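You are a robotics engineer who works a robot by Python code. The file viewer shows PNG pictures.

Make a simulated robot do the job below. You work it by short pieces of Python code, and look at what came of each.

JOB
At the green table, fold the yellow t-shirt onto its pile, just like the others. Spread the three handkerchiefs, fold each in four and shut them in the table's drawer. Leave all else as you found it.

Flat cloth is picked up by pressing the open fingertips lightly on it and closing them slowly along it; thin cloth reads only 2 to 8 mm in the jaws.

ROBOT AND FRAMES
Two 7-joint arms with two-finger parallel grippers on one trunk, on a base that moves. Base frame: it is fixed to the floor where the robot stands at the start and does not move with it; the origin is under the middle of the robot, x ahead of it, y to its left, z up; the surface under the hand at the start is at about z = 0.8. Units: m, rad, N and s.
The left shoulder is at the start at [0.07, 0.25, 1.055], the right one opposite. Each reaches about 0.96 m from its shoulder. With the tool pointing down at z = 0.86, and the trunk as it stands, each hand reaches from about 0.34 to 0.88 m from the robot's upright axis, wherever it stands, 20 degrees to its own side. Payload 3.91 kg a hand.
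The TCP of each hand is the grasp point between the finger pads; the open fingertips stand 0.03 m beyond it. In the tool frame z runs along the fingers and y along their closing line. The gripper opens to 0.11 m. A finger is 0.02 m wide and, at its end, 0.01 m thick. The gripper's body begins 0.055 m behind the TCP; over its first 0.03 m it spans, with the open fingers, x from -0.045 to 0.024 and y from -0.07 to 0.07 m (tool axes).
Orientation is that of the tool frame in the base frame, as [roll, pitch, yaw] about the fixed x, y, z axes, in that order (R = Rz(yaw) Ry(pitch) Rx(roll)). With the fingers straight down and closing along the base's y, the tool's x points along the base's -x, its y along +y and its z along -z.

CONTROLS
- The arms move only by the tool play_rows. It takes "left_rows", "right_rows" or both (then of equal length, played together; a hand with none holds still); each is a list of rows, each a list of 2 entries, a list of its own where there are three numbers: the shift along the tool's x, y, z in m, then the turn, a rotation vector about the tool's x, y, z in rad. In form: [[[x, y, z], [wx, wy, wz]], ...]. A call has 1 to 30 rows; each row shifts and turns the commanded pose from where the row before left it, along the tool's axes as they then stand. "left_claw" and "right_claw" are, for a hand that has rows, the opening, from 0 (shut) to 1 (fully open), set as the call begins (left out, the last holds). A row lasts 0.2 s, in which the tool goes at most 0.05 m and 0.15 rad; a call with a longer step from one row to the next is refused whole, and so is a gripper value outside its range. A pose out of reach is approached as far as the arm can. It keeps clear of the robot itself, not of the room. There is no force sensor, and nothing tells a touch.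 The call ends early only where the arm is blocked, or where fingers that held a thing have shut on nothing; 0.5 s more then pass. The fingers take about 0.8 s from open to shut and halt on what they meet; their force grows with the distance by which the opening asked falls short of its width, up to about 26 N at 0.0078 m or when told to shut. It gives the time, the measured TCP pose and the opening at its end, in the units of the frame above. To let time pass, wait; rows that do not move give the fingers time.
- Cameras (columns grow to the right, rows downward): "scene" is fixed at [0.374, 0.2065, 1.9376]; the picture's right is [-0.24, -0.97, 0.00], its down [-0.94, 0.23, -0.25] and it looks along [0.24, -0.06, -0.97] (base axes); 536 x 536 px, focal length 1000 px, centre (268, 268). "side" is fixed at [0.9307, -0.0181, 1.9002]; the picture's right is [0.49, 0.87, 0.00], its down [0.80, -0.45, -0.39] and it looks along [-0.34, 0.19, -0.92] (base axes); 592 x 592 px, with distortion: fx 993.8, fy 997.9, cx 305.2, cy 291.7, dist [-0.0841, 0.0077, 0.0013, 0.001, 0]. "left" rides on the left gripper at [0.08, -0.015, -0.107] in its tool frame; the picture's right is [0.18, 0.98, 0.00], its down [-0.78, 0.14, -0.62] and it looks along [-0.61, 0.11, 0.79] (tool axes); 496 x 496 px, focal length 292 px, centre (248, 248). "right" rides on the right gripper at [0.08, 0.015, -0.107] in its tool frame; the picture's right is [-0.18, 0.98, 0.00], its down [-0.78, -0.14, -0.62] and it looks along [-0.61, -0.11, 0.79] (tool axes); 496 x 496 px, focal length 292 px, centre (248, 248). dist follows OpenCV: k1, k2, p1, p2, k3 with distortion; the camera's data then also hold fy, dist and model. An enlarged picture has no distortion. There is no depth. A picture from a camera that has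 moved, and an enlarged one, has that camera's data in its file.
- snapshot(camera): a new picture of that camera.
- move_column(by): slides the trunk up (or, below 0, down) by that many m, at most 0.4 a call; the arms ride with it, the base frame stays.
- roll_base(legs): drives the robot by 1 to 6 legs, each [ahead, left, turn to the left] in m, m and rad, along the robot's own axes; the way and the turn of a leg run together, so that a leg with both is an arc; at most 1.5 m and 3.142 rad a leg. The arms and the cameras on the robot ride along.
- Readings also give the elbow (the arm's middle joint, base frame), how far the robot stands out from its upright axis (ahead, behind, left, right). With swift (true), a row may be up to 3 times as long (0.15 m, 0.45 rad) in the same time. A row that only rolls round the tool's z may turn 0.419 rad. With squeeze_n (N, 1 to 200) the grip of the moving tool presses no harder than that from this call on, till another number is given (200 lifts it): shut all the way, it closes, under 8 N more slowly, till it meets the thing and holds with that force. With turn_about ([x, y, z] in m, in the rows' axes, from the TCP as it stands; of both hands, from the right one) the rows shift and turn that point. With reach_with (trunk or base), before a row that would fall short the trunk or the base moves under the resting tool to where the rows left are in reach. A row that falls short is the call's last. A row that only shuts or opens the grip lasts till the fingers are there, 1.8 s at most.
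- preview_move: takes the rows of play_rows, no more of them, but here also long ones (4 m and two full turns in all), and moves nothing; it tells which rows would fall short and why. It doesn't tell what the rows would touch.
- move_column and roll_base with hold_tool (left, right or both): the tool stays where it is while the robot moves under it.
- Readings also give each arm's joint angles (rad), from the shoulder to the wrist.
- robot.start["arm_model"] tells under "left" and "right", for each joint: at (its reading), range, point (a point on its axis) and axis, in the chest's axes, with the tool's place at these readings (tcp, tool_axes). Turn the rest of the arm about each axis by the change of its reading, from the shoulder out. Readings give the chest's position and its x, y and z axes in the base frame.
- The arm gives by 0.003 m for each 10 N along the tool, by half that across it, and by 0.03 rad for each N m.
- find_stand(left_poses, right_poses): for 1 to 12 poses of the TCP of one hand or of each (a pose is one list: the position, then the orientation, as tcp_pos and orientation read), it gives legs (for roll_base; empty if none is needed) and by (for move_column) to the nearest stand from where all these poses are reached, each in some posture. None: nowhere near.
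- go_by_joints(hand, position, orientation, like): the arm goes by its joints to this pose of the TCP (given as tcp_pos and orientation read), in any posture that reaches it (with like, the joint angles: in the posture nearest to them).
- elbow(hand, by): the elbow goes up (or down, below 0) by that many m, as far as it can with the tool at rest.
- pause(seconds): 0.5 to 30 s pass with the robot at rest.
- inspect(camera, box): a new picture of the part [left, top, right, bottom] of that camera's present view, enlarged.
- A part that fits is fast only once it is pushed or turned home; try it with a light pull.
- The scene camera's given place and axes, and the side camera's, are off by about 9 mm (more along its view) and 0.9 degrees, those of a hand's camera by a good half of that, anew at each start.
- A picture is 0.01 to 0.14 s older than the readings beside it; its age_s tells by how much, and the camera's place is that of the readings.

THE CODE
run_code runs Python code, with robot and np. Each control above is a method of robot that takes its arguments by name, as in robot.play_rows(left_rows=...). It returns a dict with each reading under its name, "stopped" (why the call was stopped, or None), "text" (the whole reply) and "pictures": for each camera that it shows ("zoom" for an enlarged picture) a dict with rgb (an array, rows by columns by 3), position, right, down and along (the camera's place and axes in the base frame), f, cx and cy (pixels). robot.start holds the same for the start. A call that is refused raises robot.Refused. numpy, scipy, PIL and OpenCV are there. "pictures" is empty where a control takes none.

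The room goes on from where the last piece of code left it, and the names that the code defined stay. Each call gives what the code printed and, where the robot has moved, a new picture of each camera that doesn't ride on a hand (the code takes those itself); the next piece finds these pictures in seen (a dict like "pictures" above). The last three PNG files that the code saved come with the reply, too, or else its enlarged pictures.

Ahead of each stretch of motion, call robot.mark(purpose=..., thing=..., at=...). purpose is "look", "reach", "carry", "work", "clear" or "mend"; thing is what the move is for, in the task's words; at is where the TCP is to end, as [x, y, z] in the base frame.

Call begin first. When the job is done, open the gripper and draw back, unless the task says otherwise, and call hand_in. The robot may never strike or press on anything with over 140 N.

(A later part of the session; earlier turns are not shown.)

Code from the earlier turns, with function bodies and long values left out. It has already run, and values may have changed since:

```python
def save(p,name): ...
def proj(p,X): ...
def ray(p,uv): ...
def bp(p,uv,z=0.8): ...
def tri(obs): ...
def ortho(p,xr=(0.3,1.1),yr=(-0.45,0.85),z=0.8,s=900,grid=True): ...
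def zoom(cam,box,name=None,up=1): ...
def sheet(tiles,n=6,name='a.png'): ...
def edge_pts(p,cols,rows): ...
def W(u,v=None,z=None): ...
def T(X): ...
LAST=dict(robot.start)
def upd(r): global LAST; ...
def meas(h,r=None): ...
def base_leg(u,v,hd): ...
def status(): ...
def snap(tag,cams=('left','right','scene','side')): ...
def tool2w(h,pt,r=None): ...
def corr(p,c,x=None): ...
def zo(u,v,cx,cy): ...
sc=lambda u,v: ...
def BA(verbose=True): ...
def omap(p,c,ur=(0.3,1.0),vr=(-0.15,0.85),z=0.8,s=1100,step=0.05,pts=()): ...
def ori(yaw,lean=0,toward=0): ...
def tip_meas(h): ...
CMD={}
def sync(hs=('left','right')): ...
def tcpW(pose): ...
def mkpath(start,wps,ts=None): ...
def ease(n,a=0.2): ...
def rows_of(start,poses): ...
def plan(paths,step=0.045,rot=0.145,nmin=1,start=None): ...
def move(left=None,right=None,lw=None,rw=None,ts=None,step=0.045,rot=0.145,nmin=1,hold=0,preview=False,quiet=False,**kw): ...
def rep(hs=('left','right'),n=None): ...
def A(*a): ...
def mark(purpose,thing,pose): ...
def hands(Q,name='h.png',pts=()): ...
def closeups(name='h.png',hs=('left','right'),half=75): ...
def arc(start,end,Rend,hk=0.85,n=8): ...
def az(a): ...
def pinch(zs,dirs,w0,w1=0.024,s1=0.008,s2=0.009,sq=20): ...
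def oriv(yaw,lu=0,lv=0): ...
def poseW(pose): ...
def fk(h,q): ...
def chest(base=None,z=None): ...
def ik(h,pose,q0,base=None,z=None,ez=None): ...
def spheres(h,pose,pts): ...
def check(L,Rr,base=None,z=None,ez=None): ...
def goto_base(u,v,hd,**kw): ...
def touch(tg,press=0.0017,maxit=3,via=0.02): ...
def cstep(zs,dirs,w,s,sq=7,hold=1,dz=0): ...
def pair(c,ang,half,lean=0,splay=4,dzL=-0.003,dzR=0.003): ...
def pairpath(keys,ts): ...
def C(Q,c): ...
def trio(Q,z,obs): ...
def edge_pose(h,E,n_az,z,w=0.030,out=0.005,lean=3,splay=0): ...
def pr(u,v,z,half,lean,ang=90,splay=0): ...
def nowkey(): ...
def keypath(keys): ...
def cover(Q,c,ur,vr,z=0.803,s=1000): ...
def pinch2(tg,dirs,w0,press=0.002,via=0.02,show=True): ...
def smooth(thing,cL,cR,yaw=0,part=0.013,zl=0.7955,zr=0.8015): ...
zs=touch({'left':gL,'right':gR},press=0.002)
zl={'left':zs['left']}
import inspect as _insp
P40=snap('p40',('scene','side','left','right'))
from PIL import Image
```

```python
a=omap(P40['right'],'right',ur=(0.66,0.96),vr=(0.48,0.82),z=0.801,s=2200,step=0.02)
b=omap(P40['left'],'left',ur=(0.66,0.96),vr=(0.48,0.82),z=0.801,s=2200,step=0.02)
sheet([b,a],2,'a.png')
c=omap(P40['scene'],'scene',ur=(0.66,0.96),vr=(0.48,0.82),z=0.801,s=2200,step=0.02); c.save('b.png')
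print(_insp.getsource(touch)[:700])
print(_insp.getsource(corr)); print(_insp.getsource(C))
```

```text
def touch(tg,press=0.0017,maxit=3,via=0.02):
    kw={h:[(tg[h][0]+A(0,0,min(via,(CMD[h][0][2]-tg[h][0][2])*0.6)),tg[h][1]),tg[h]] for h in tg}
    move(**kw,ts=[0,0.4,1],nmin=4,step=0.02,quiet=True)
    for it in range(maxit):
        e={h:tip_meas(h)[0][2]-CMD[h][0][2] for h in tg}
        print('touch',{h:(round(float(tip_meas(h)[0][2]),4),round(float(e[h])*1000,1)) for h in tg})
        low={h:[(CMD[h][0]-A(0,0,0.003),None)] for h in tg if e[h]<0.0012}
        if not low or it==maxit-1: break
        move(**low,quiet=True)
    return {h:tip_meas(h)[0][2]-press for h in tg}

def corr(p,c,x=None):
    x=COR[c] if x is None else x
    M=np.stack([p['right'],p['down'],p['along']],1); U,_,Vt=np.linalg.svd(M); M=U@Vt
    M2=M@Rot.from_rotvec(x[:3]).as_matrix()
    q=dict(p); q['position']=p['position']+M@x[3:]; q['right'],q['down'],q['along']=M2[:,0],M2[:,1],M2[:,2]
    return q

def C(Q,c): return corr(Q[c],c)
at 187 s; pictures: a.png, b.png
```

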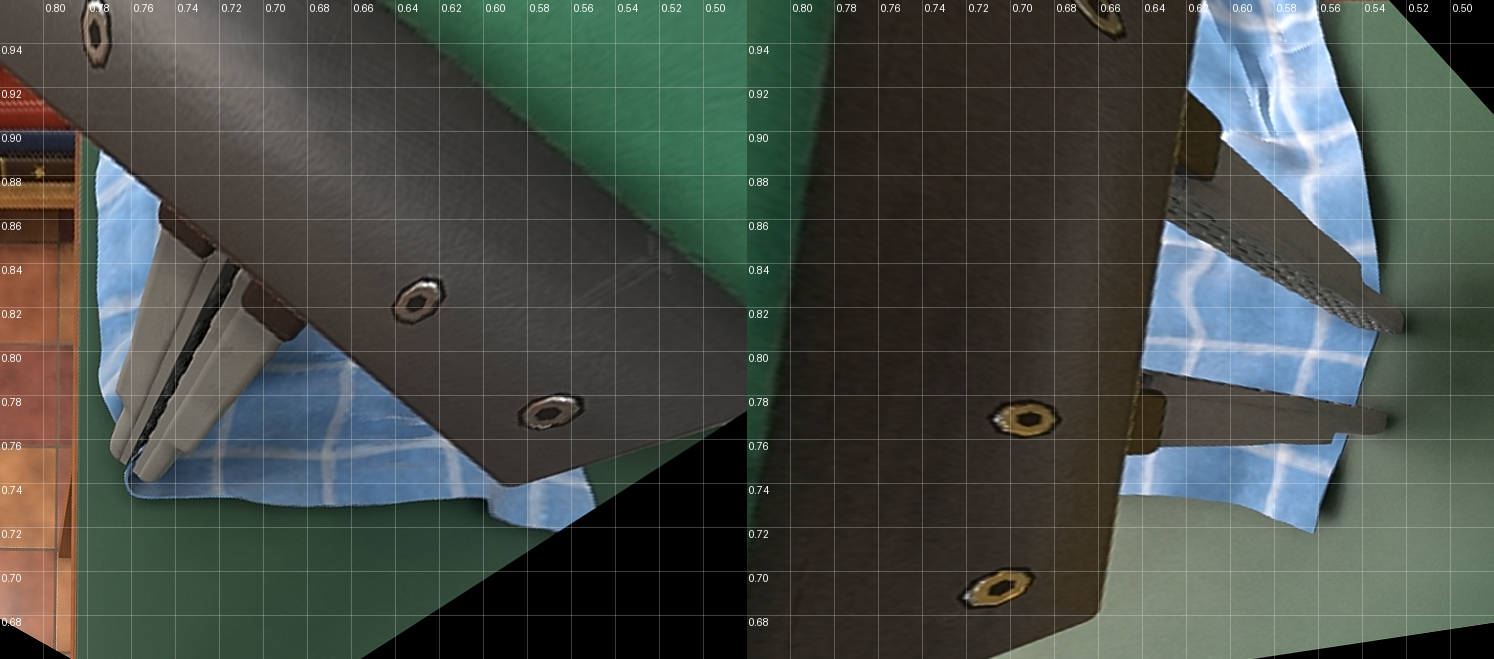

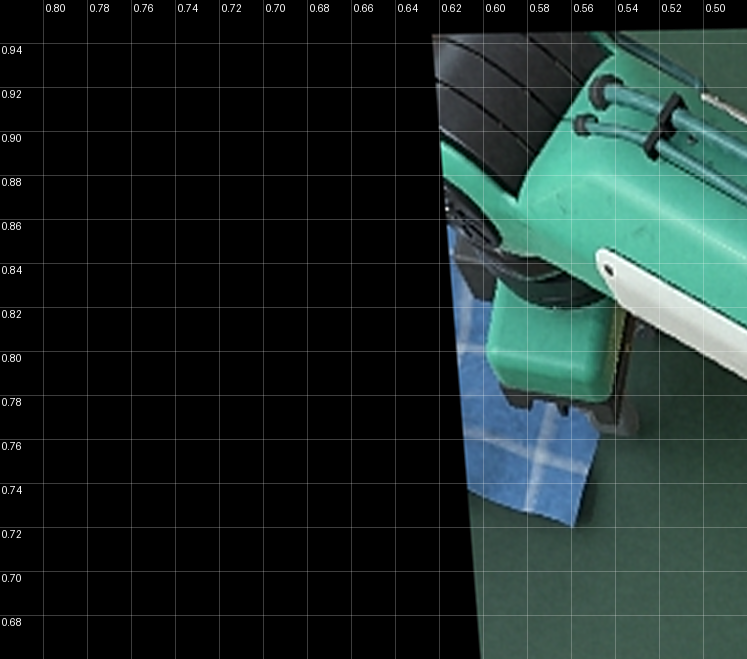

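```python
g=edge_pose('right',(0.7235,0.5715),160,0.8025,w=0.036,out=0.008,lean=0)
print(g[0])
mark('reach','blue handkerchief',g)
p0=CMD['right'][0]
move(right=[(p0+A(0,0,0.022),None),(g[0]+A(0,0,0.026),g[1])],rw=0.036,ts=[0,0.35,1],nmin=5,squeeze_n=200,quiet=True)
Q=snap('p41',('right',))
omap(Q['right'],'right',ur=(0.68,0.80),vr=(0.52,0.64),z=0.803,s=5000,step=0.01,pts=[g[0]]).save('a.png')
closeups('h.png',('right',),110)
rep()
```

```text
[0.73289693 0.5680798  0.8025    ]
left tip [0.7486 0.7606 0.8151] err mm [0.6 0.6 0.1] rot [-0.2 -0.2  0.1] w 0.0019 q [ 1.8   0.68 -1.95  1.58  1.75 -1.33  0.16]
right tip [0.7332 0.5674 0.8285] err mm [ 0.3 -0.6  0. ] rot [ 0.2 -0.2 -0.1] w 0.0363 q [ 1.74  0.16 -1.83  1.37  1.78 -1.38 -0.06]
rows None t 188.5 chest z 1.0524
at 188 s; pictures: scene, side, a.png, h.png
```

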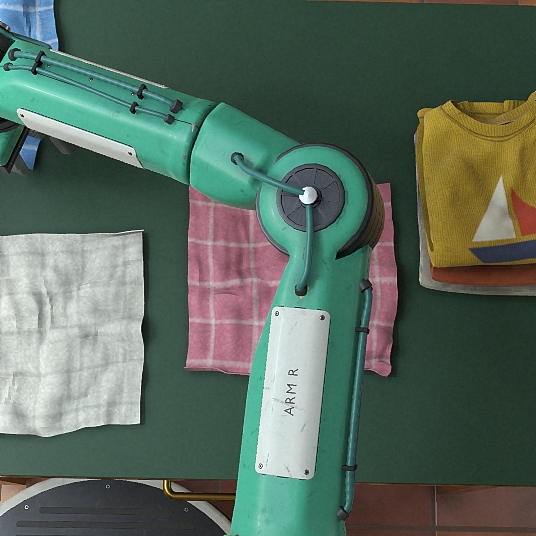

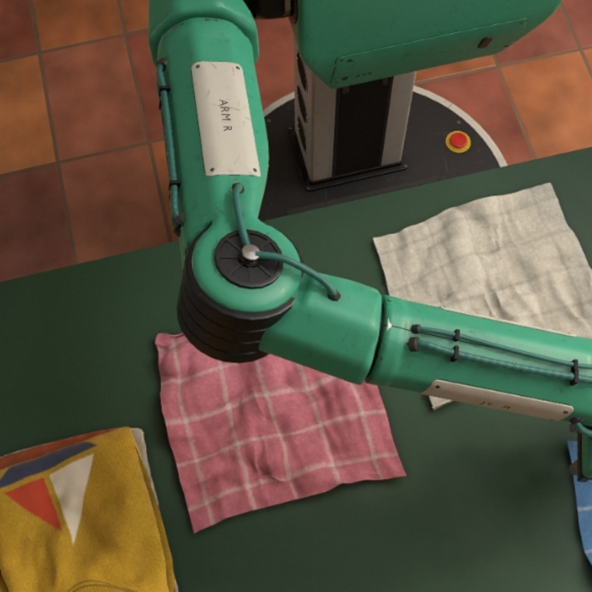

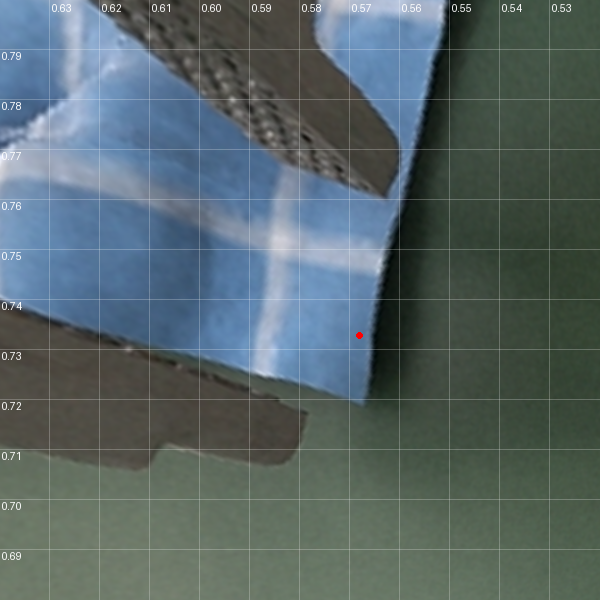

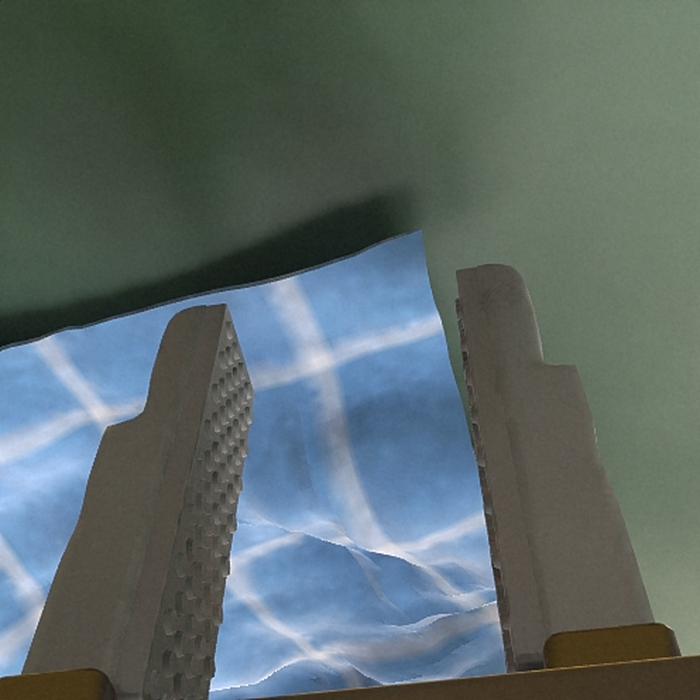

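```python
g=edge_pose('right',(0.7215,0.5755),166,0.8025,w=0.036,out=0.007,lean=0)
print(g[0])
mark('reach','blue handkerchief',g)
zs=touch({'right':g},press=0.002)
closeups('h.png',('right',),90)
```

```text
[0.73217325 0.57283886 0.8025    ]
touch {'right': (0.804, 1.5)}
at 189 s; pictures: scene, side, h.png
```

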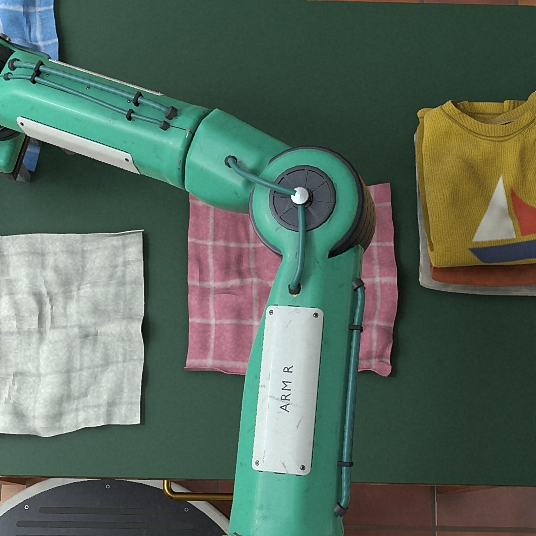

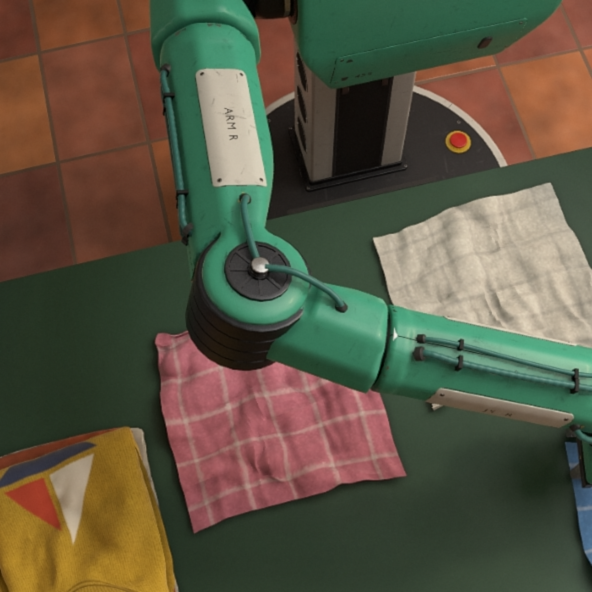

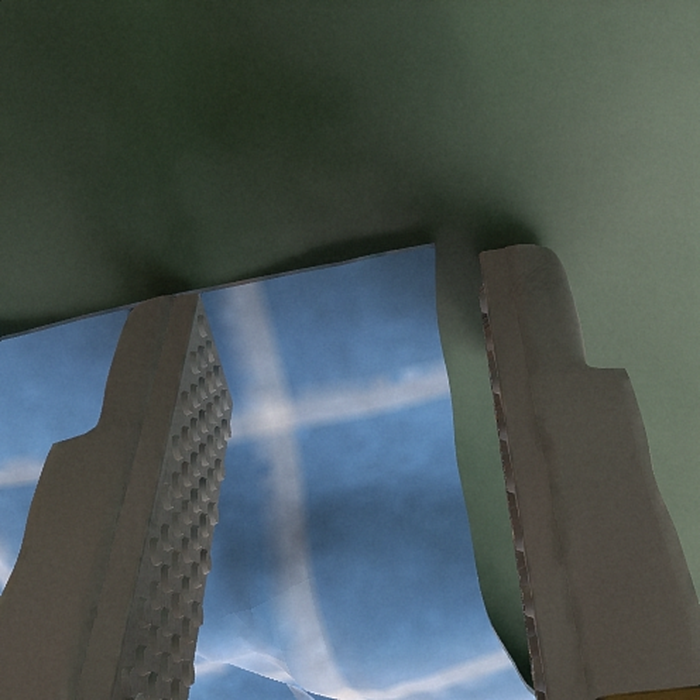

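```python
dirs={'right':az(-14)}
cstep(zs,dirs,0.017,0.0068)
cstep(zs,dirs,0.0,0.0068,sq=20,hold=3,dz=0.0003)
closeups('h.png',('left','right'),90); rep()
```

```text
w {'right': 0.0244} dz {'right': 1.6}
w {'right': 0.0025} dz {'right': 1.5}
left tip [0.7482 0.7604 0.8153] err mm [0.2 0.4 0.3] rot [-0.2 -0.2  0.1] w 0.0019 q [ 1.8   0.68 -1.95  1.59  1.75 -1.33  0.16]
right tip [0.745  0.5693 0.8038] err mm [-0.3 -0.3  1.5] rot [0.  0.1 0. ] w 0.0025 q [ 1.69  0.14 -1.82  1.31  1.74 -1.37 -0.2 ]
rows None t 191.4 chest z 1.0524
at 191 s; pictures: scene, side, h.png
```

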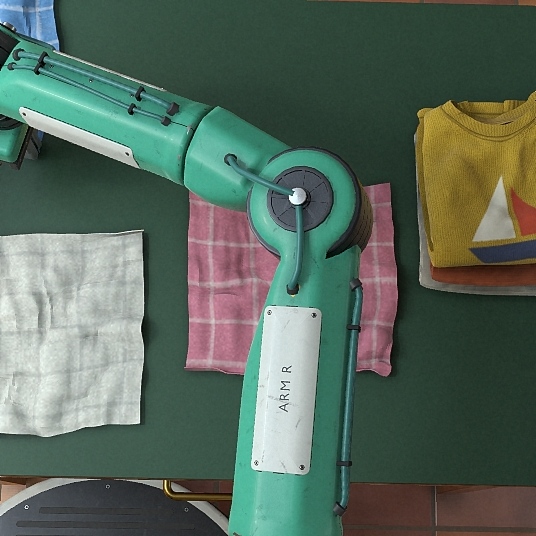

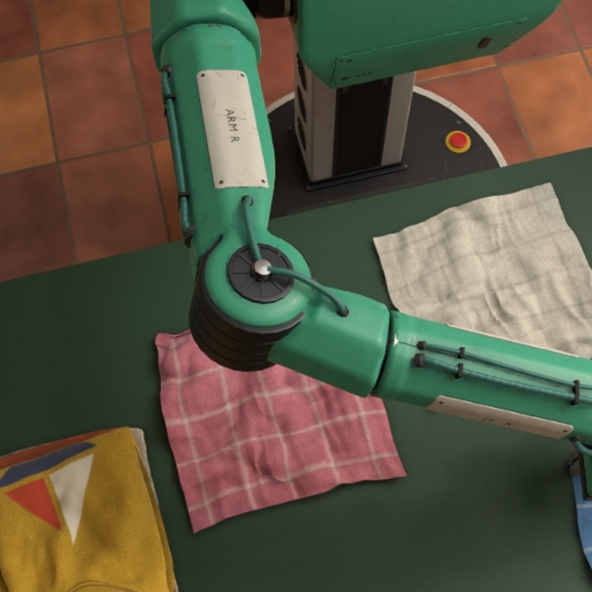

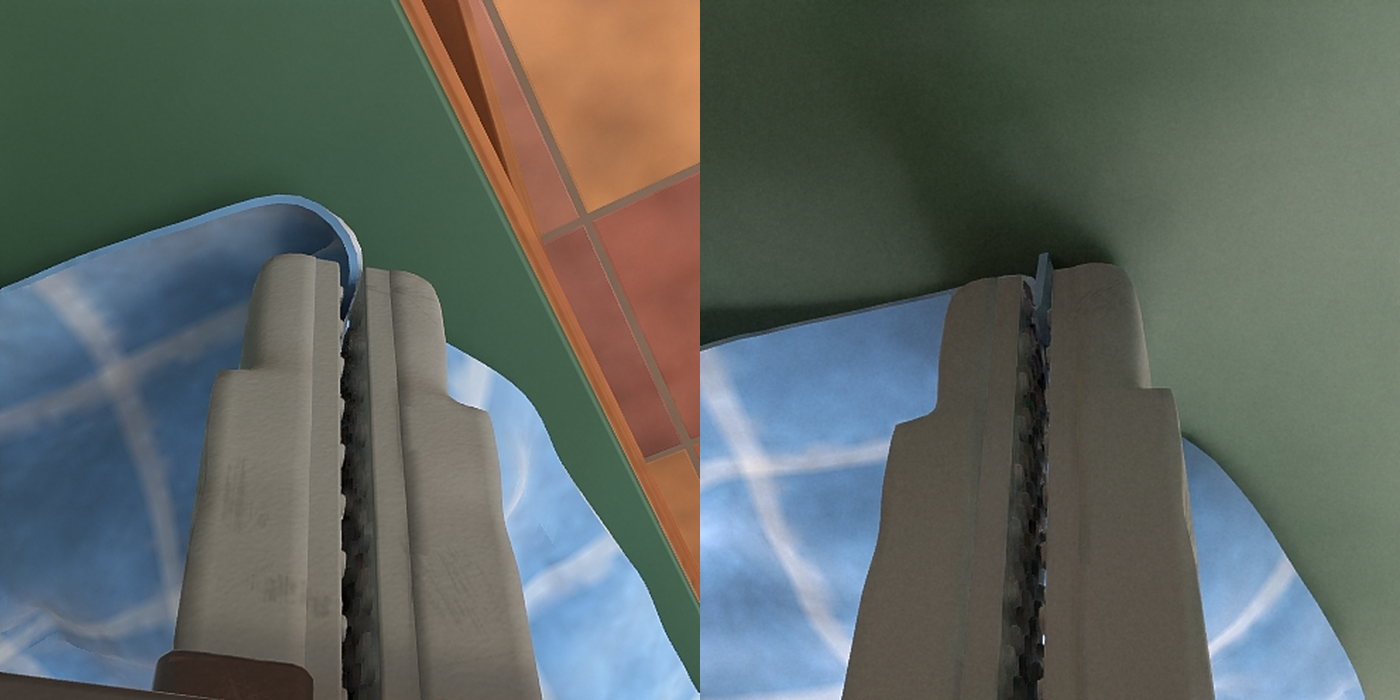

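```python
Lw=[(A(0.765,0.755,0.90),oriv(-5,-3,0)),(A(0.83,0.715,0.995),oriv(40,-12,0)),(A(0.92,0.665,1.04),oriv(72,-20,0))]
Rw=[(A(0.763,0.560,0.90),oriv(80,-3,0)),(A(0.83,0.513,1.00),oriv(86,-12,0)),(A(0.92,0.458,1.046),oriv(90,-20,0))]
check(Lw,Rw)
L2=[(A(0.82,0.665,0.93),oriv(72,-22,0)),(A(0.70,0.668,0.812),oriv(72,-25,0))]
R2=[(A(0.82,0.455,0.936),oriv(90,-22,0)),(A(0.70,0.452,0.818),oriv(90,-25,0))]
check(Lw+L2,Rw+R2)
r=move(left=Lw,right=Rw,ts=[0,0.3,0.65,1],preview=True)
```

```text
[0.765 0.755 0.9  ] clr 0.077 14 15 err 0.000 0.000 [ 1.8  0.7 -1.7  1.5  1.7 -1.5  0.8] [ 1.7  0.2 -1.7  1.3  1.7 -1.5 -0.3]
[0.83  0.715 0.995] clr 0.086 11 11 err 0.000 0.000 [ 1.8  0.5 -1.5  1.3  1.5 -1.7  1.5] [ 1.7  0.2 -1.4  1.1  1.5 -1.7 -0.6]
[0.92  0.665 1.04 ] clr 0.057 16 15 err 0.000 0.000 [ 1.7  0.3 -1.3  0.9  1.3 -1.6  1.9] [ 1.7  0.1 -1.2  0.8  1.2 -1.7 -0.9]
[0.765 0.755 0.9  ] clr 0.077 14 15 err 0.000 0.000 [ 1.8  0.7 -1.7  1.5  1.7 -1.5  0.8] [ 1.7  0.2 -1.7  1.3  1.7 -1.5 -0.3]
[0.83  0.715 0.995] clr 0.086 11 11 err 0.000 0.000 [ 1.8  0.5 -1.5  1.3  1.5 -1.7  1.5] [ 1.7  0.2 -1.4  1.1  1.5 -1.7 -0.6]
[0.92  0.665 1.04 ] clr 0.057 16 15 err 0.000 0.000 [ 1.7  0.3 -1.3  0.9  1.3 -1.6  1.9] [ 1.7  0.1 -1.2  0.8  1.2 -1.7 -0.9]
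[0.82  0.665 0.93 ] clr 0.060 16 15 err 0.000 0.000 [ 1.8  0.5 -1.7  1.5  1.4 -1.4  2.3] [ 1.8  0.4 -1.6  1.5  1.4 -1.4 -0.5]
[0.7   0.668 0.812] clr 0.066 16 15 err 0.000 0.000 [ 1.8  0.6 -2.   2.   1.2 -1.2  2.7] [ 1.8  0.5 -1.9  1.9  1.2 -1.2 -0. ]
18 rows: every row is in reach
at 191 s; pictures: scene, side
```

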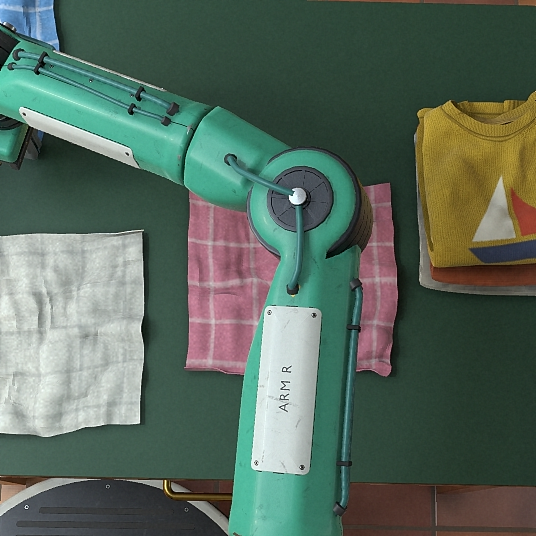

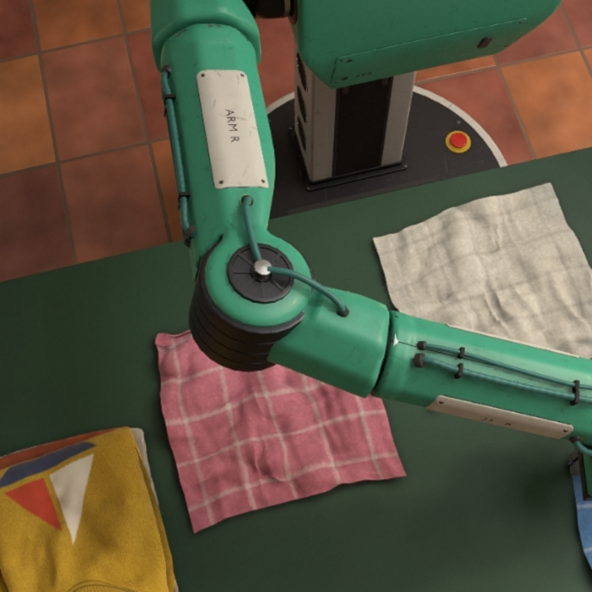

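```python
Lw[-1]=(A(0.915,0.665,1.04),oriv(68,-20,0)); Rw[-1]=(A(0.915,0.458,1.046),oriv(90,-20,0))
mark('carry','blue handkerchief',Rw[-1])
r=move(left=Lw,right=Rw,ts=[0,0.3,0.65,1])
P42=snap('p42'); hands(P42,'h.png')
zoom('side',[392,392,592,592],'a.png'); zoom('scene',[0,0,200,200],'b.png')
```

```text
left tip [0.9152 0.6644 1.04  ] err mm [ 0.2 -0.6  0. ] rot [ 0.2 -0.2  0. ] w 0.0019 q [ 2.02  0.27 -1.93  0.98  1.84 -1.35  1.85]
right tip [0.9158 0.4562 1.046 ] err mm [ 0.8 -1.8  0. ] rot [ 0.1 -0.   0.2] w 0.0023 q [ 1.93  0.18 -1.72  0.89  1.67 -1.46 -0.87]
rows 18 t 195.5 chest z 1.0527
at 197 s; pictures: scene, side, h.png, a.png, b.png
```

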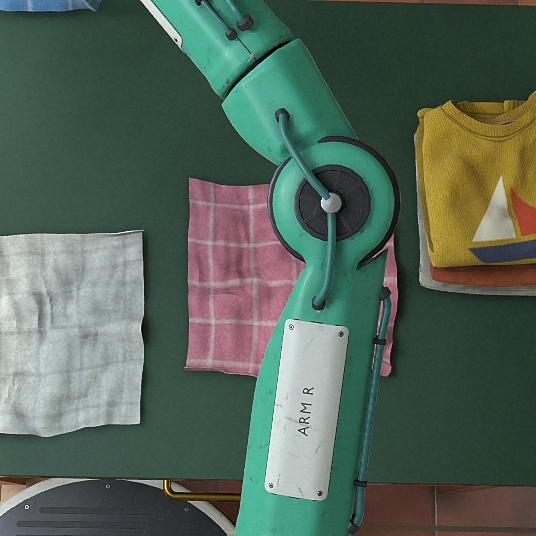

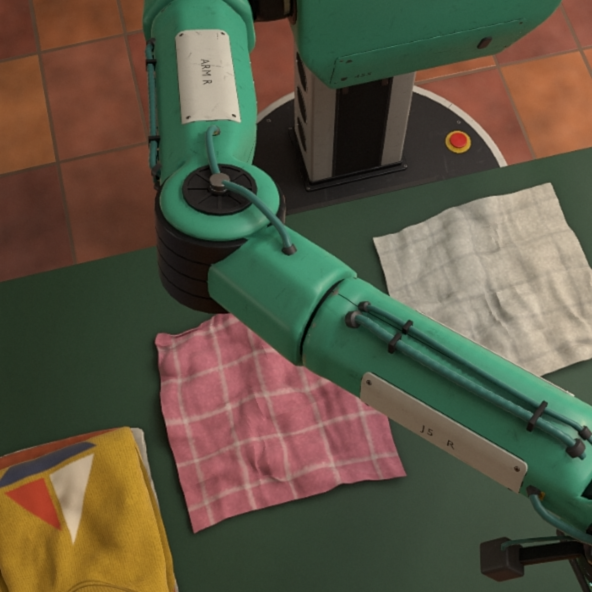

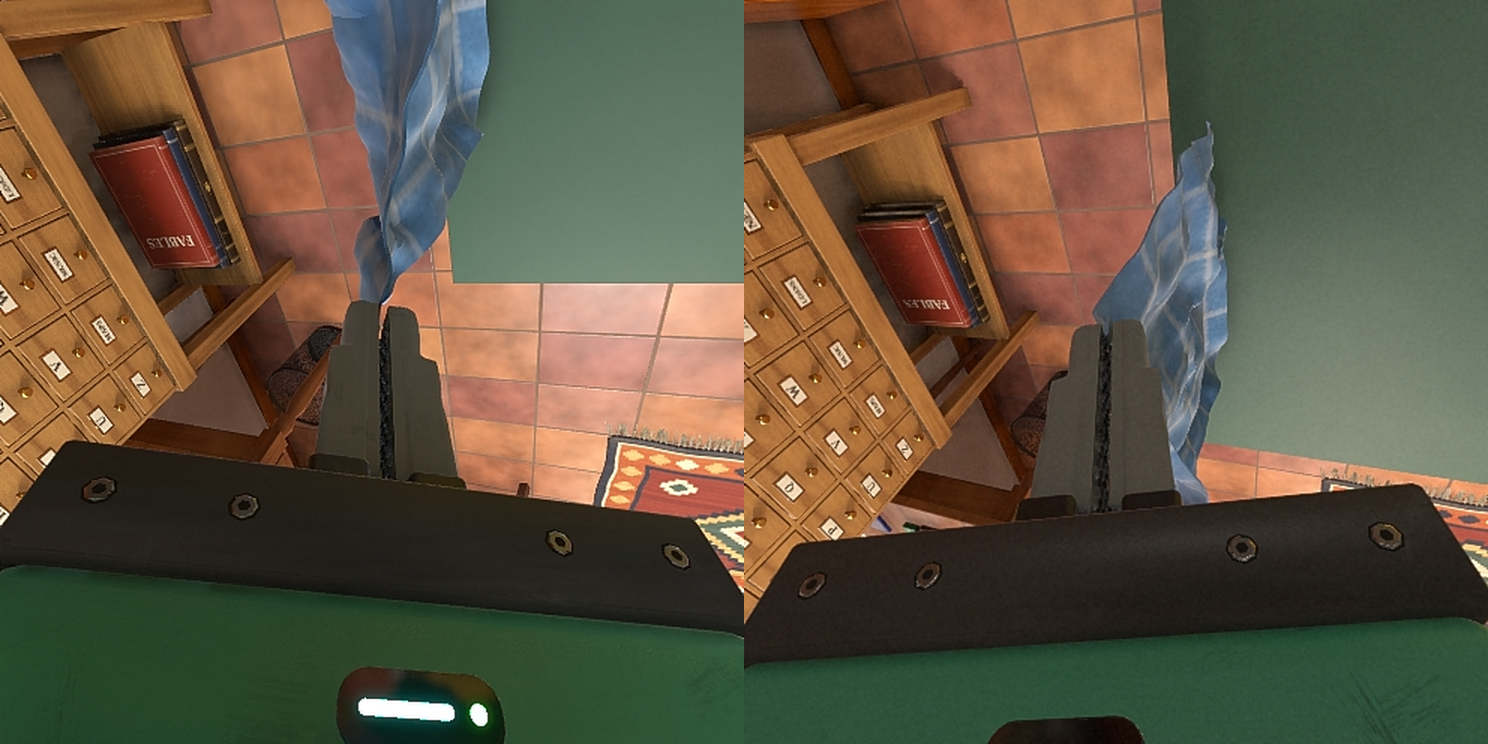

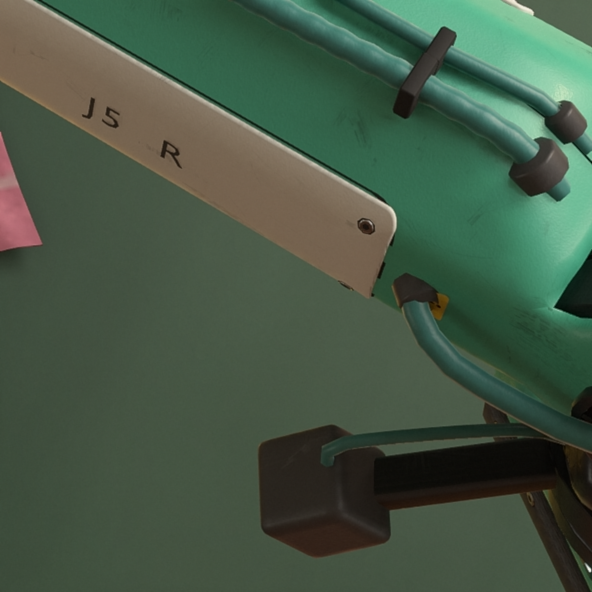

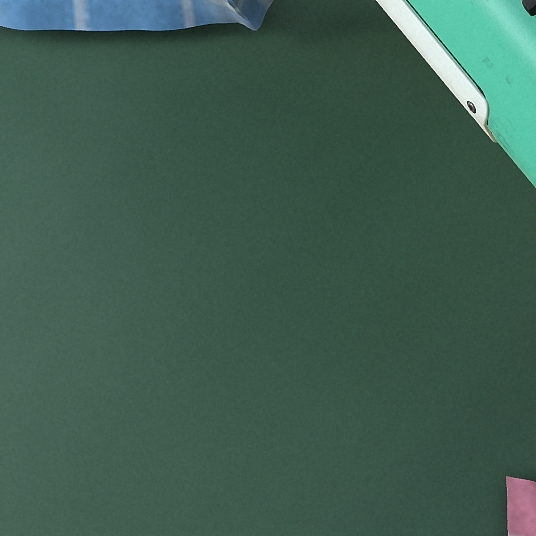

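```python
X,e=tri([(C(P42,'scene'),np.array([95.5,11.0])),(C(P42,'right'),np.array([310.7,81.5]))]); print(T(X).round(3),e)
zr=zoom('right',[220,60,360,200]); zl=zoom('left',[200,0,380,180])
sheet([Image.fromarray(zl['rgb']).resize((740,740),Image.LANCZOS),Image.fromarray(zr['rgb']).resize((740,740),Image.LANCZOS)],2,'a.png')
for z in (0.80,0.81,0.82):
    print(z,T(bp(C(P42,'left'),np.array([322,89.3]),z)).round(3),T(bp(C(P42,'right'),np.array([320.7,148]),z)).round(3))
```

```text
[0.926 0.465 0.807] [0.03605183125341576, 0.03605183125341576]
0.8 [0.917 0.657 0.8  ] [0.918 0.504 0.8  ]
0.81 [0.915 0.655 0.81 ] [0.916 0.5   0.81 ]
0.82 [0.913 0.653 0.82 ] [0.914 0.496 0.82 ]
at 197 s; pictures: a.png
```

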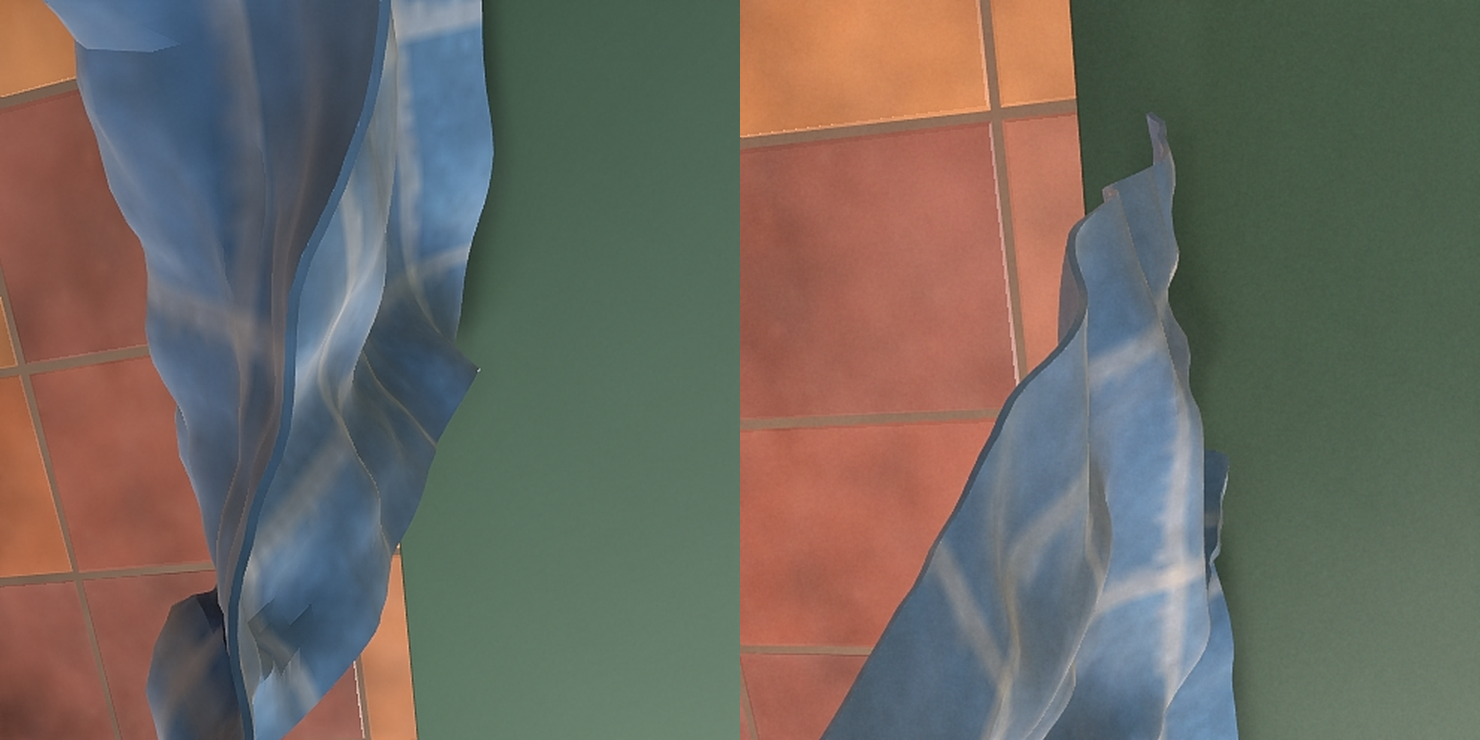

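```python
KK=[(0.90,1.027,-20),(0.85,1.006,-21),(0.79,0.966,-23),(0.732,0.90,-26),(0.698,0.838,-29),(0.686,0.811,-30)]
Lw=[(A(u+0.000,0.666+0.0008*i,z-0.001),oriv(68-1.5*i,l,0)) for i,(u,z,l) in enumerate(KK)]
Rw=[(A(u+0.004,0.458,z+0.005),oriv(90,l,0)) for i,(u,z,l) in enumerate(KK)]
check(Lw,Rw)
mark('carry','blue handkerchief',Rw[-1])
r=move(left=Lw,right=Rw,step=0.035)
P43=snap('p43'); hands(P43,'h.png')
a=omap(P43['right'],'right',ur=(0.62,0.96),vr=(0.40,0.74),z=0.801,s=1500,step=0.02)
b=omap(P43['left'],'left',ur=(0.62,0.96),vr=(0.40,0.74),z=0.801,s=1500,step=0.02)
c=omap(P43['scene'],'scene',ur=(0.62,0.96),vr=(0.40,0.74),z=0.801,s=1500,step=0.02)
sheet([b,a,c],3,'a.png')
```

```text
[0.9   0.666 1.026] clr 0.062 16 15 err 0.000 0.000 [ 1.7  0.3 -1.4  1.1  1.4 -1.6  1.9] [ 1.7  0.2 -1.3  0.9  1.3 -1.6 -0.8]
[0.85  0.667 1.005] clr 0.064 16 15 err 0.000 0.000 [ 1.7  0.5 -1.4  1.4  1.4 -1.6  2. ] [ 1.7  0.3 -1.4  1.3  1.4 -1.6 -0.7]
[0.79  0.668 0.965] clr 0.067 16 15 err 0.000 0.000 [ 1.8  0.6 -1.6  1.7  1.4 -1.5  2.2] [ 1.8  0.4 -1.5  1.6  1.4 -1.5 -0.4]
[0.732 0.668 0.899] clr 0.069 16 15 err 0.000 0.000 [ 1.8  0.7 -1.7  1.9  1.3 -1.4  2.4] [ 1.8  0.5 -1.7  1.8  1.3 -1.4 -0.2]
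[0.698 0.669 0.837] clr 0.071 16 15 err 0.000 0.000 [ 1.8  0.7 -1.9  2.1  1.1 -1.2  2.6] [ 1.8  0.5 -1.9  2.   1.1 -1.3 -0. ]
[0.686 0.67  0.81 ] clr 0.074 16 15 err 0.000 0.000 [ 1.8  0.7 -2.   2.1  1.  -1.2  2.7] [ 1.8  0.5 -1.9  2.   1.1 -1.2  0.1]
left tip [0.6861 0.6701 0.81  ] err mm [0.1 0.1 0. ] rot [-0.1 -0.1  0.1] w 0.0019 q [ 1.88  0.62 -2.08  2.1   1.05 -1.15  2.7 ]
right tip [0.69   0.4567 0.8161] err mm [ 0.  -1.3  0.1] rot [0.2 0.3 0.1] w 0.0023 q [ 1.82  0.49 -1.98  2.03  1.09 -1.22  0.1 ]
rows 12 t 200.1 chest z 1.0526
at 200 s; pictures: scene, side, h.png, a.png
```

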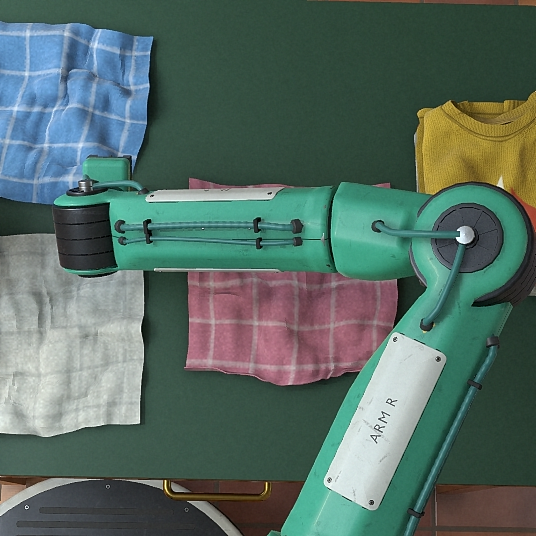

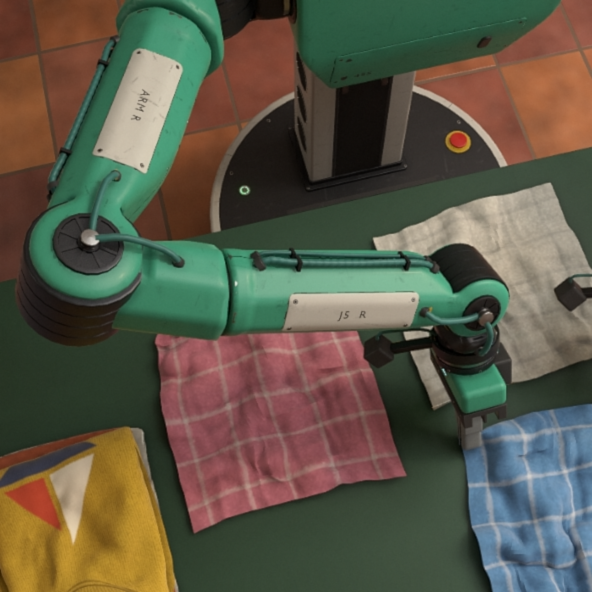

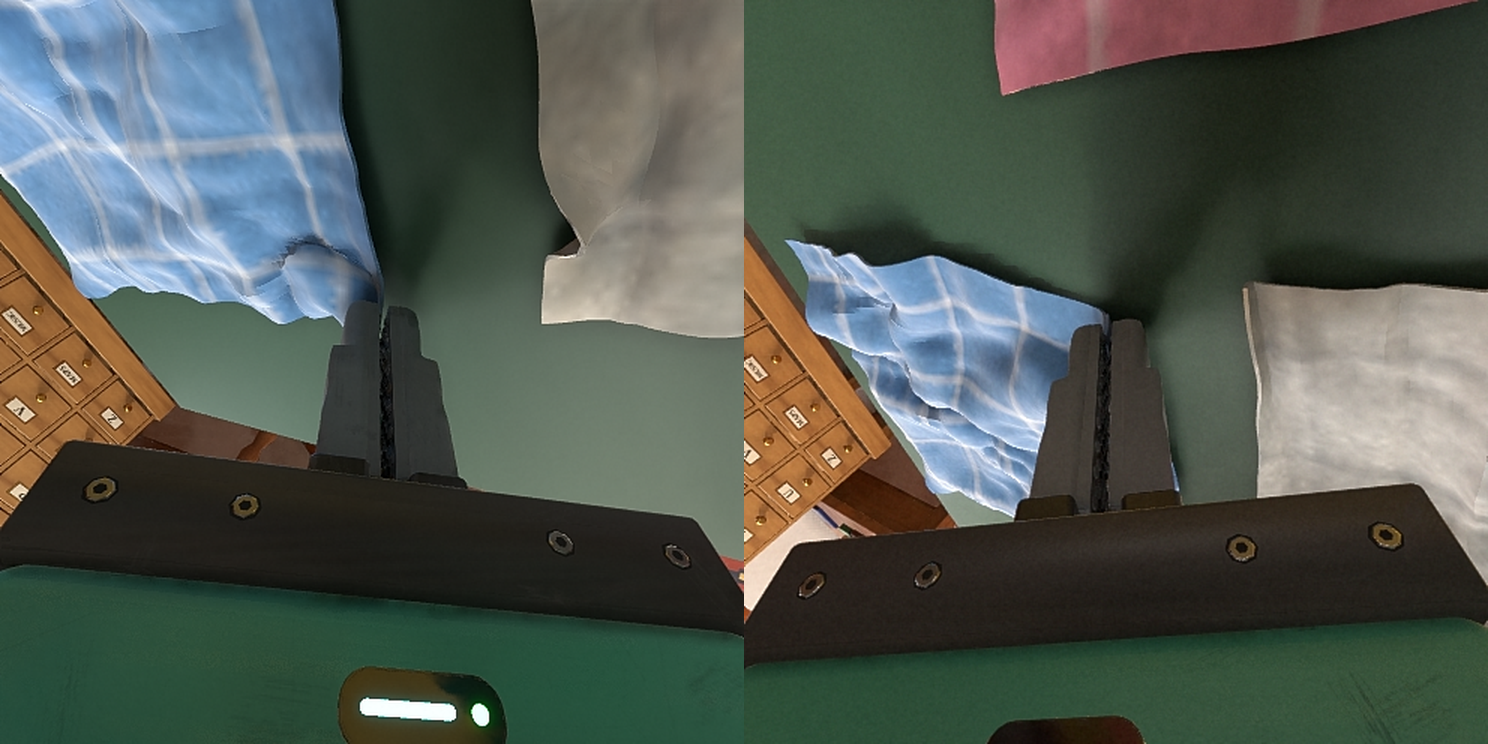

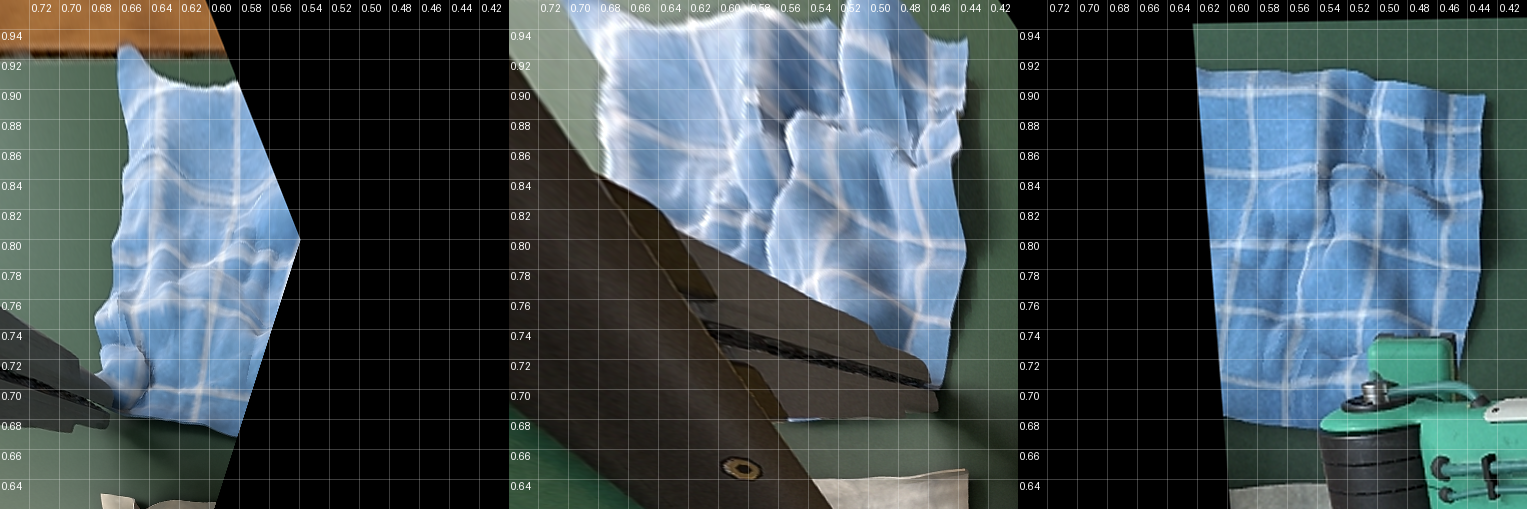

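```python
L0,R0_=CMD['left'],CMD['right']
eL=(A(0.79,0.655,0.85),oriv(-90)); eR=(A(0.79,0.452,0.856),oriv(90))
mark('clear','blue handkerchief',eR)
move(left=[(L0[0]+A(-0.008,0.002,0.0),None)],right=[(R0_[0]+A(-0.008,-0.002,0.0),None)],lw=0.02,rw=0.02,nmin=2,squeeze_n=200,quiet=True)
move(left=[(L0[0]+A(-0.028,0.008,0.002),None),(L0[0]+A(-0.034,0.010,0.04),oriv(50,-22,0))],right=[(R0_[0]+A(-0.028,-0.002,0.002),None),(R0_[0]+A(-0.034,-0.002,0.04),oriv(90,-22,0))],ts=[0,0.5,1],nmin=4)
P44=snap('p44'); hands(P44,'h.png')
a=omap(P44['right'],'right',ur=(0.62,0.96),vr=(0.40,0.74),z=0.801,s=1500,step=0.02)
b=omap(P44['left'],'left',ur=(0.62,0.96),vr=(0.40,0.74),z=0.801,s=1500,step=0.02)
c=omap(P44['scene'],'scene',ur=(0.62,0.96),vr=(0.40,0.74),z=0.801,s=1500,step=0.02)
sheet([b,a,c],3,'a.png')
```

```text
left tip [0.6522 0.68   0.8501] err mm [ 0.2 -0.   0.1] rot [ 0.  -0.  -0.1] w 0.0197 q [ 2.    0.66 -2.05  2.14  1.34 -1.17  2.39]
right tip [0.6566 0.4543 0.8559] err mm [ 0.6 -1.7 -0.1] rot [0.1 0.  0. ] w 0.0204 q [ 1.89  0.52 -1.9   2.06  1.34 -1.28  0.  ]
rows 4 t 202.8 chest z 1.0525
at 203 s; pictures: scene, side, h.png, a.png
```

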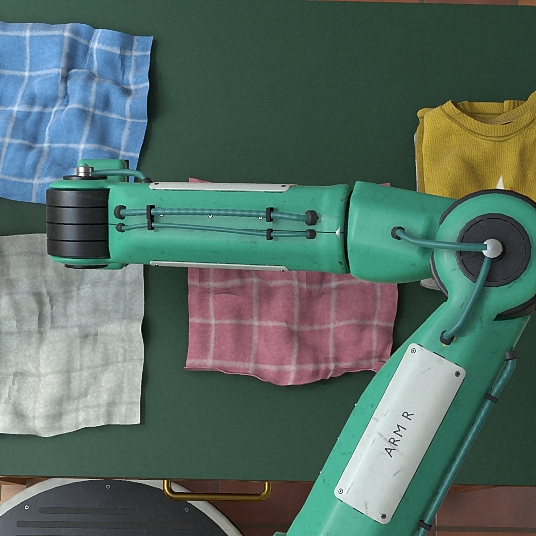

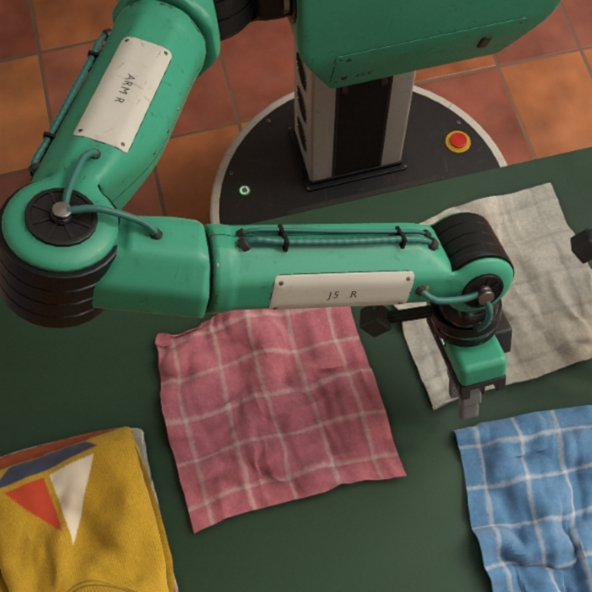

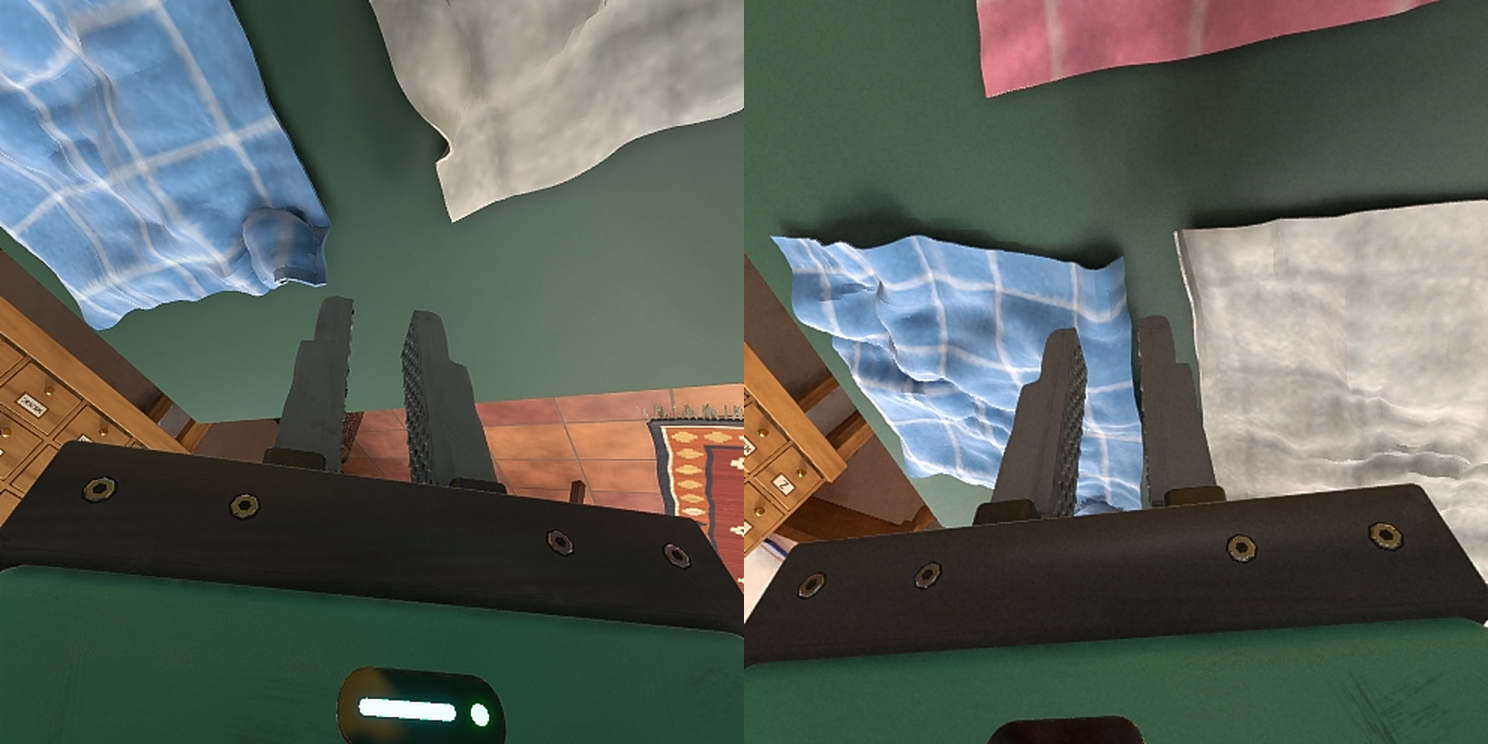

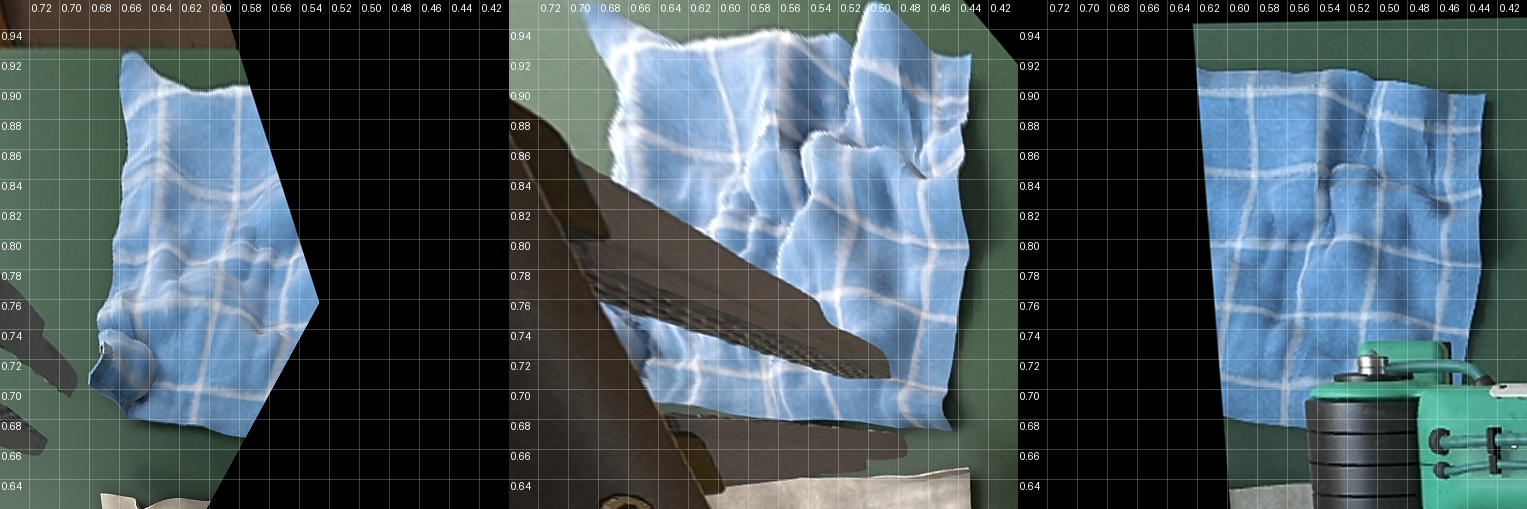

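```python
zl=zoom('left',[140,110,250,220]); zr=zoom('right',[180,290,280,370])
sheet([Image.fromarray(zl['rgb']).resize((740,740),Image.LANCZOS),Image.fromarray(zr['rgb']).resize((740,592),Image.LANCZOS)],2,'a.png')
```

```text
at 203 s; pictures: a.png
```

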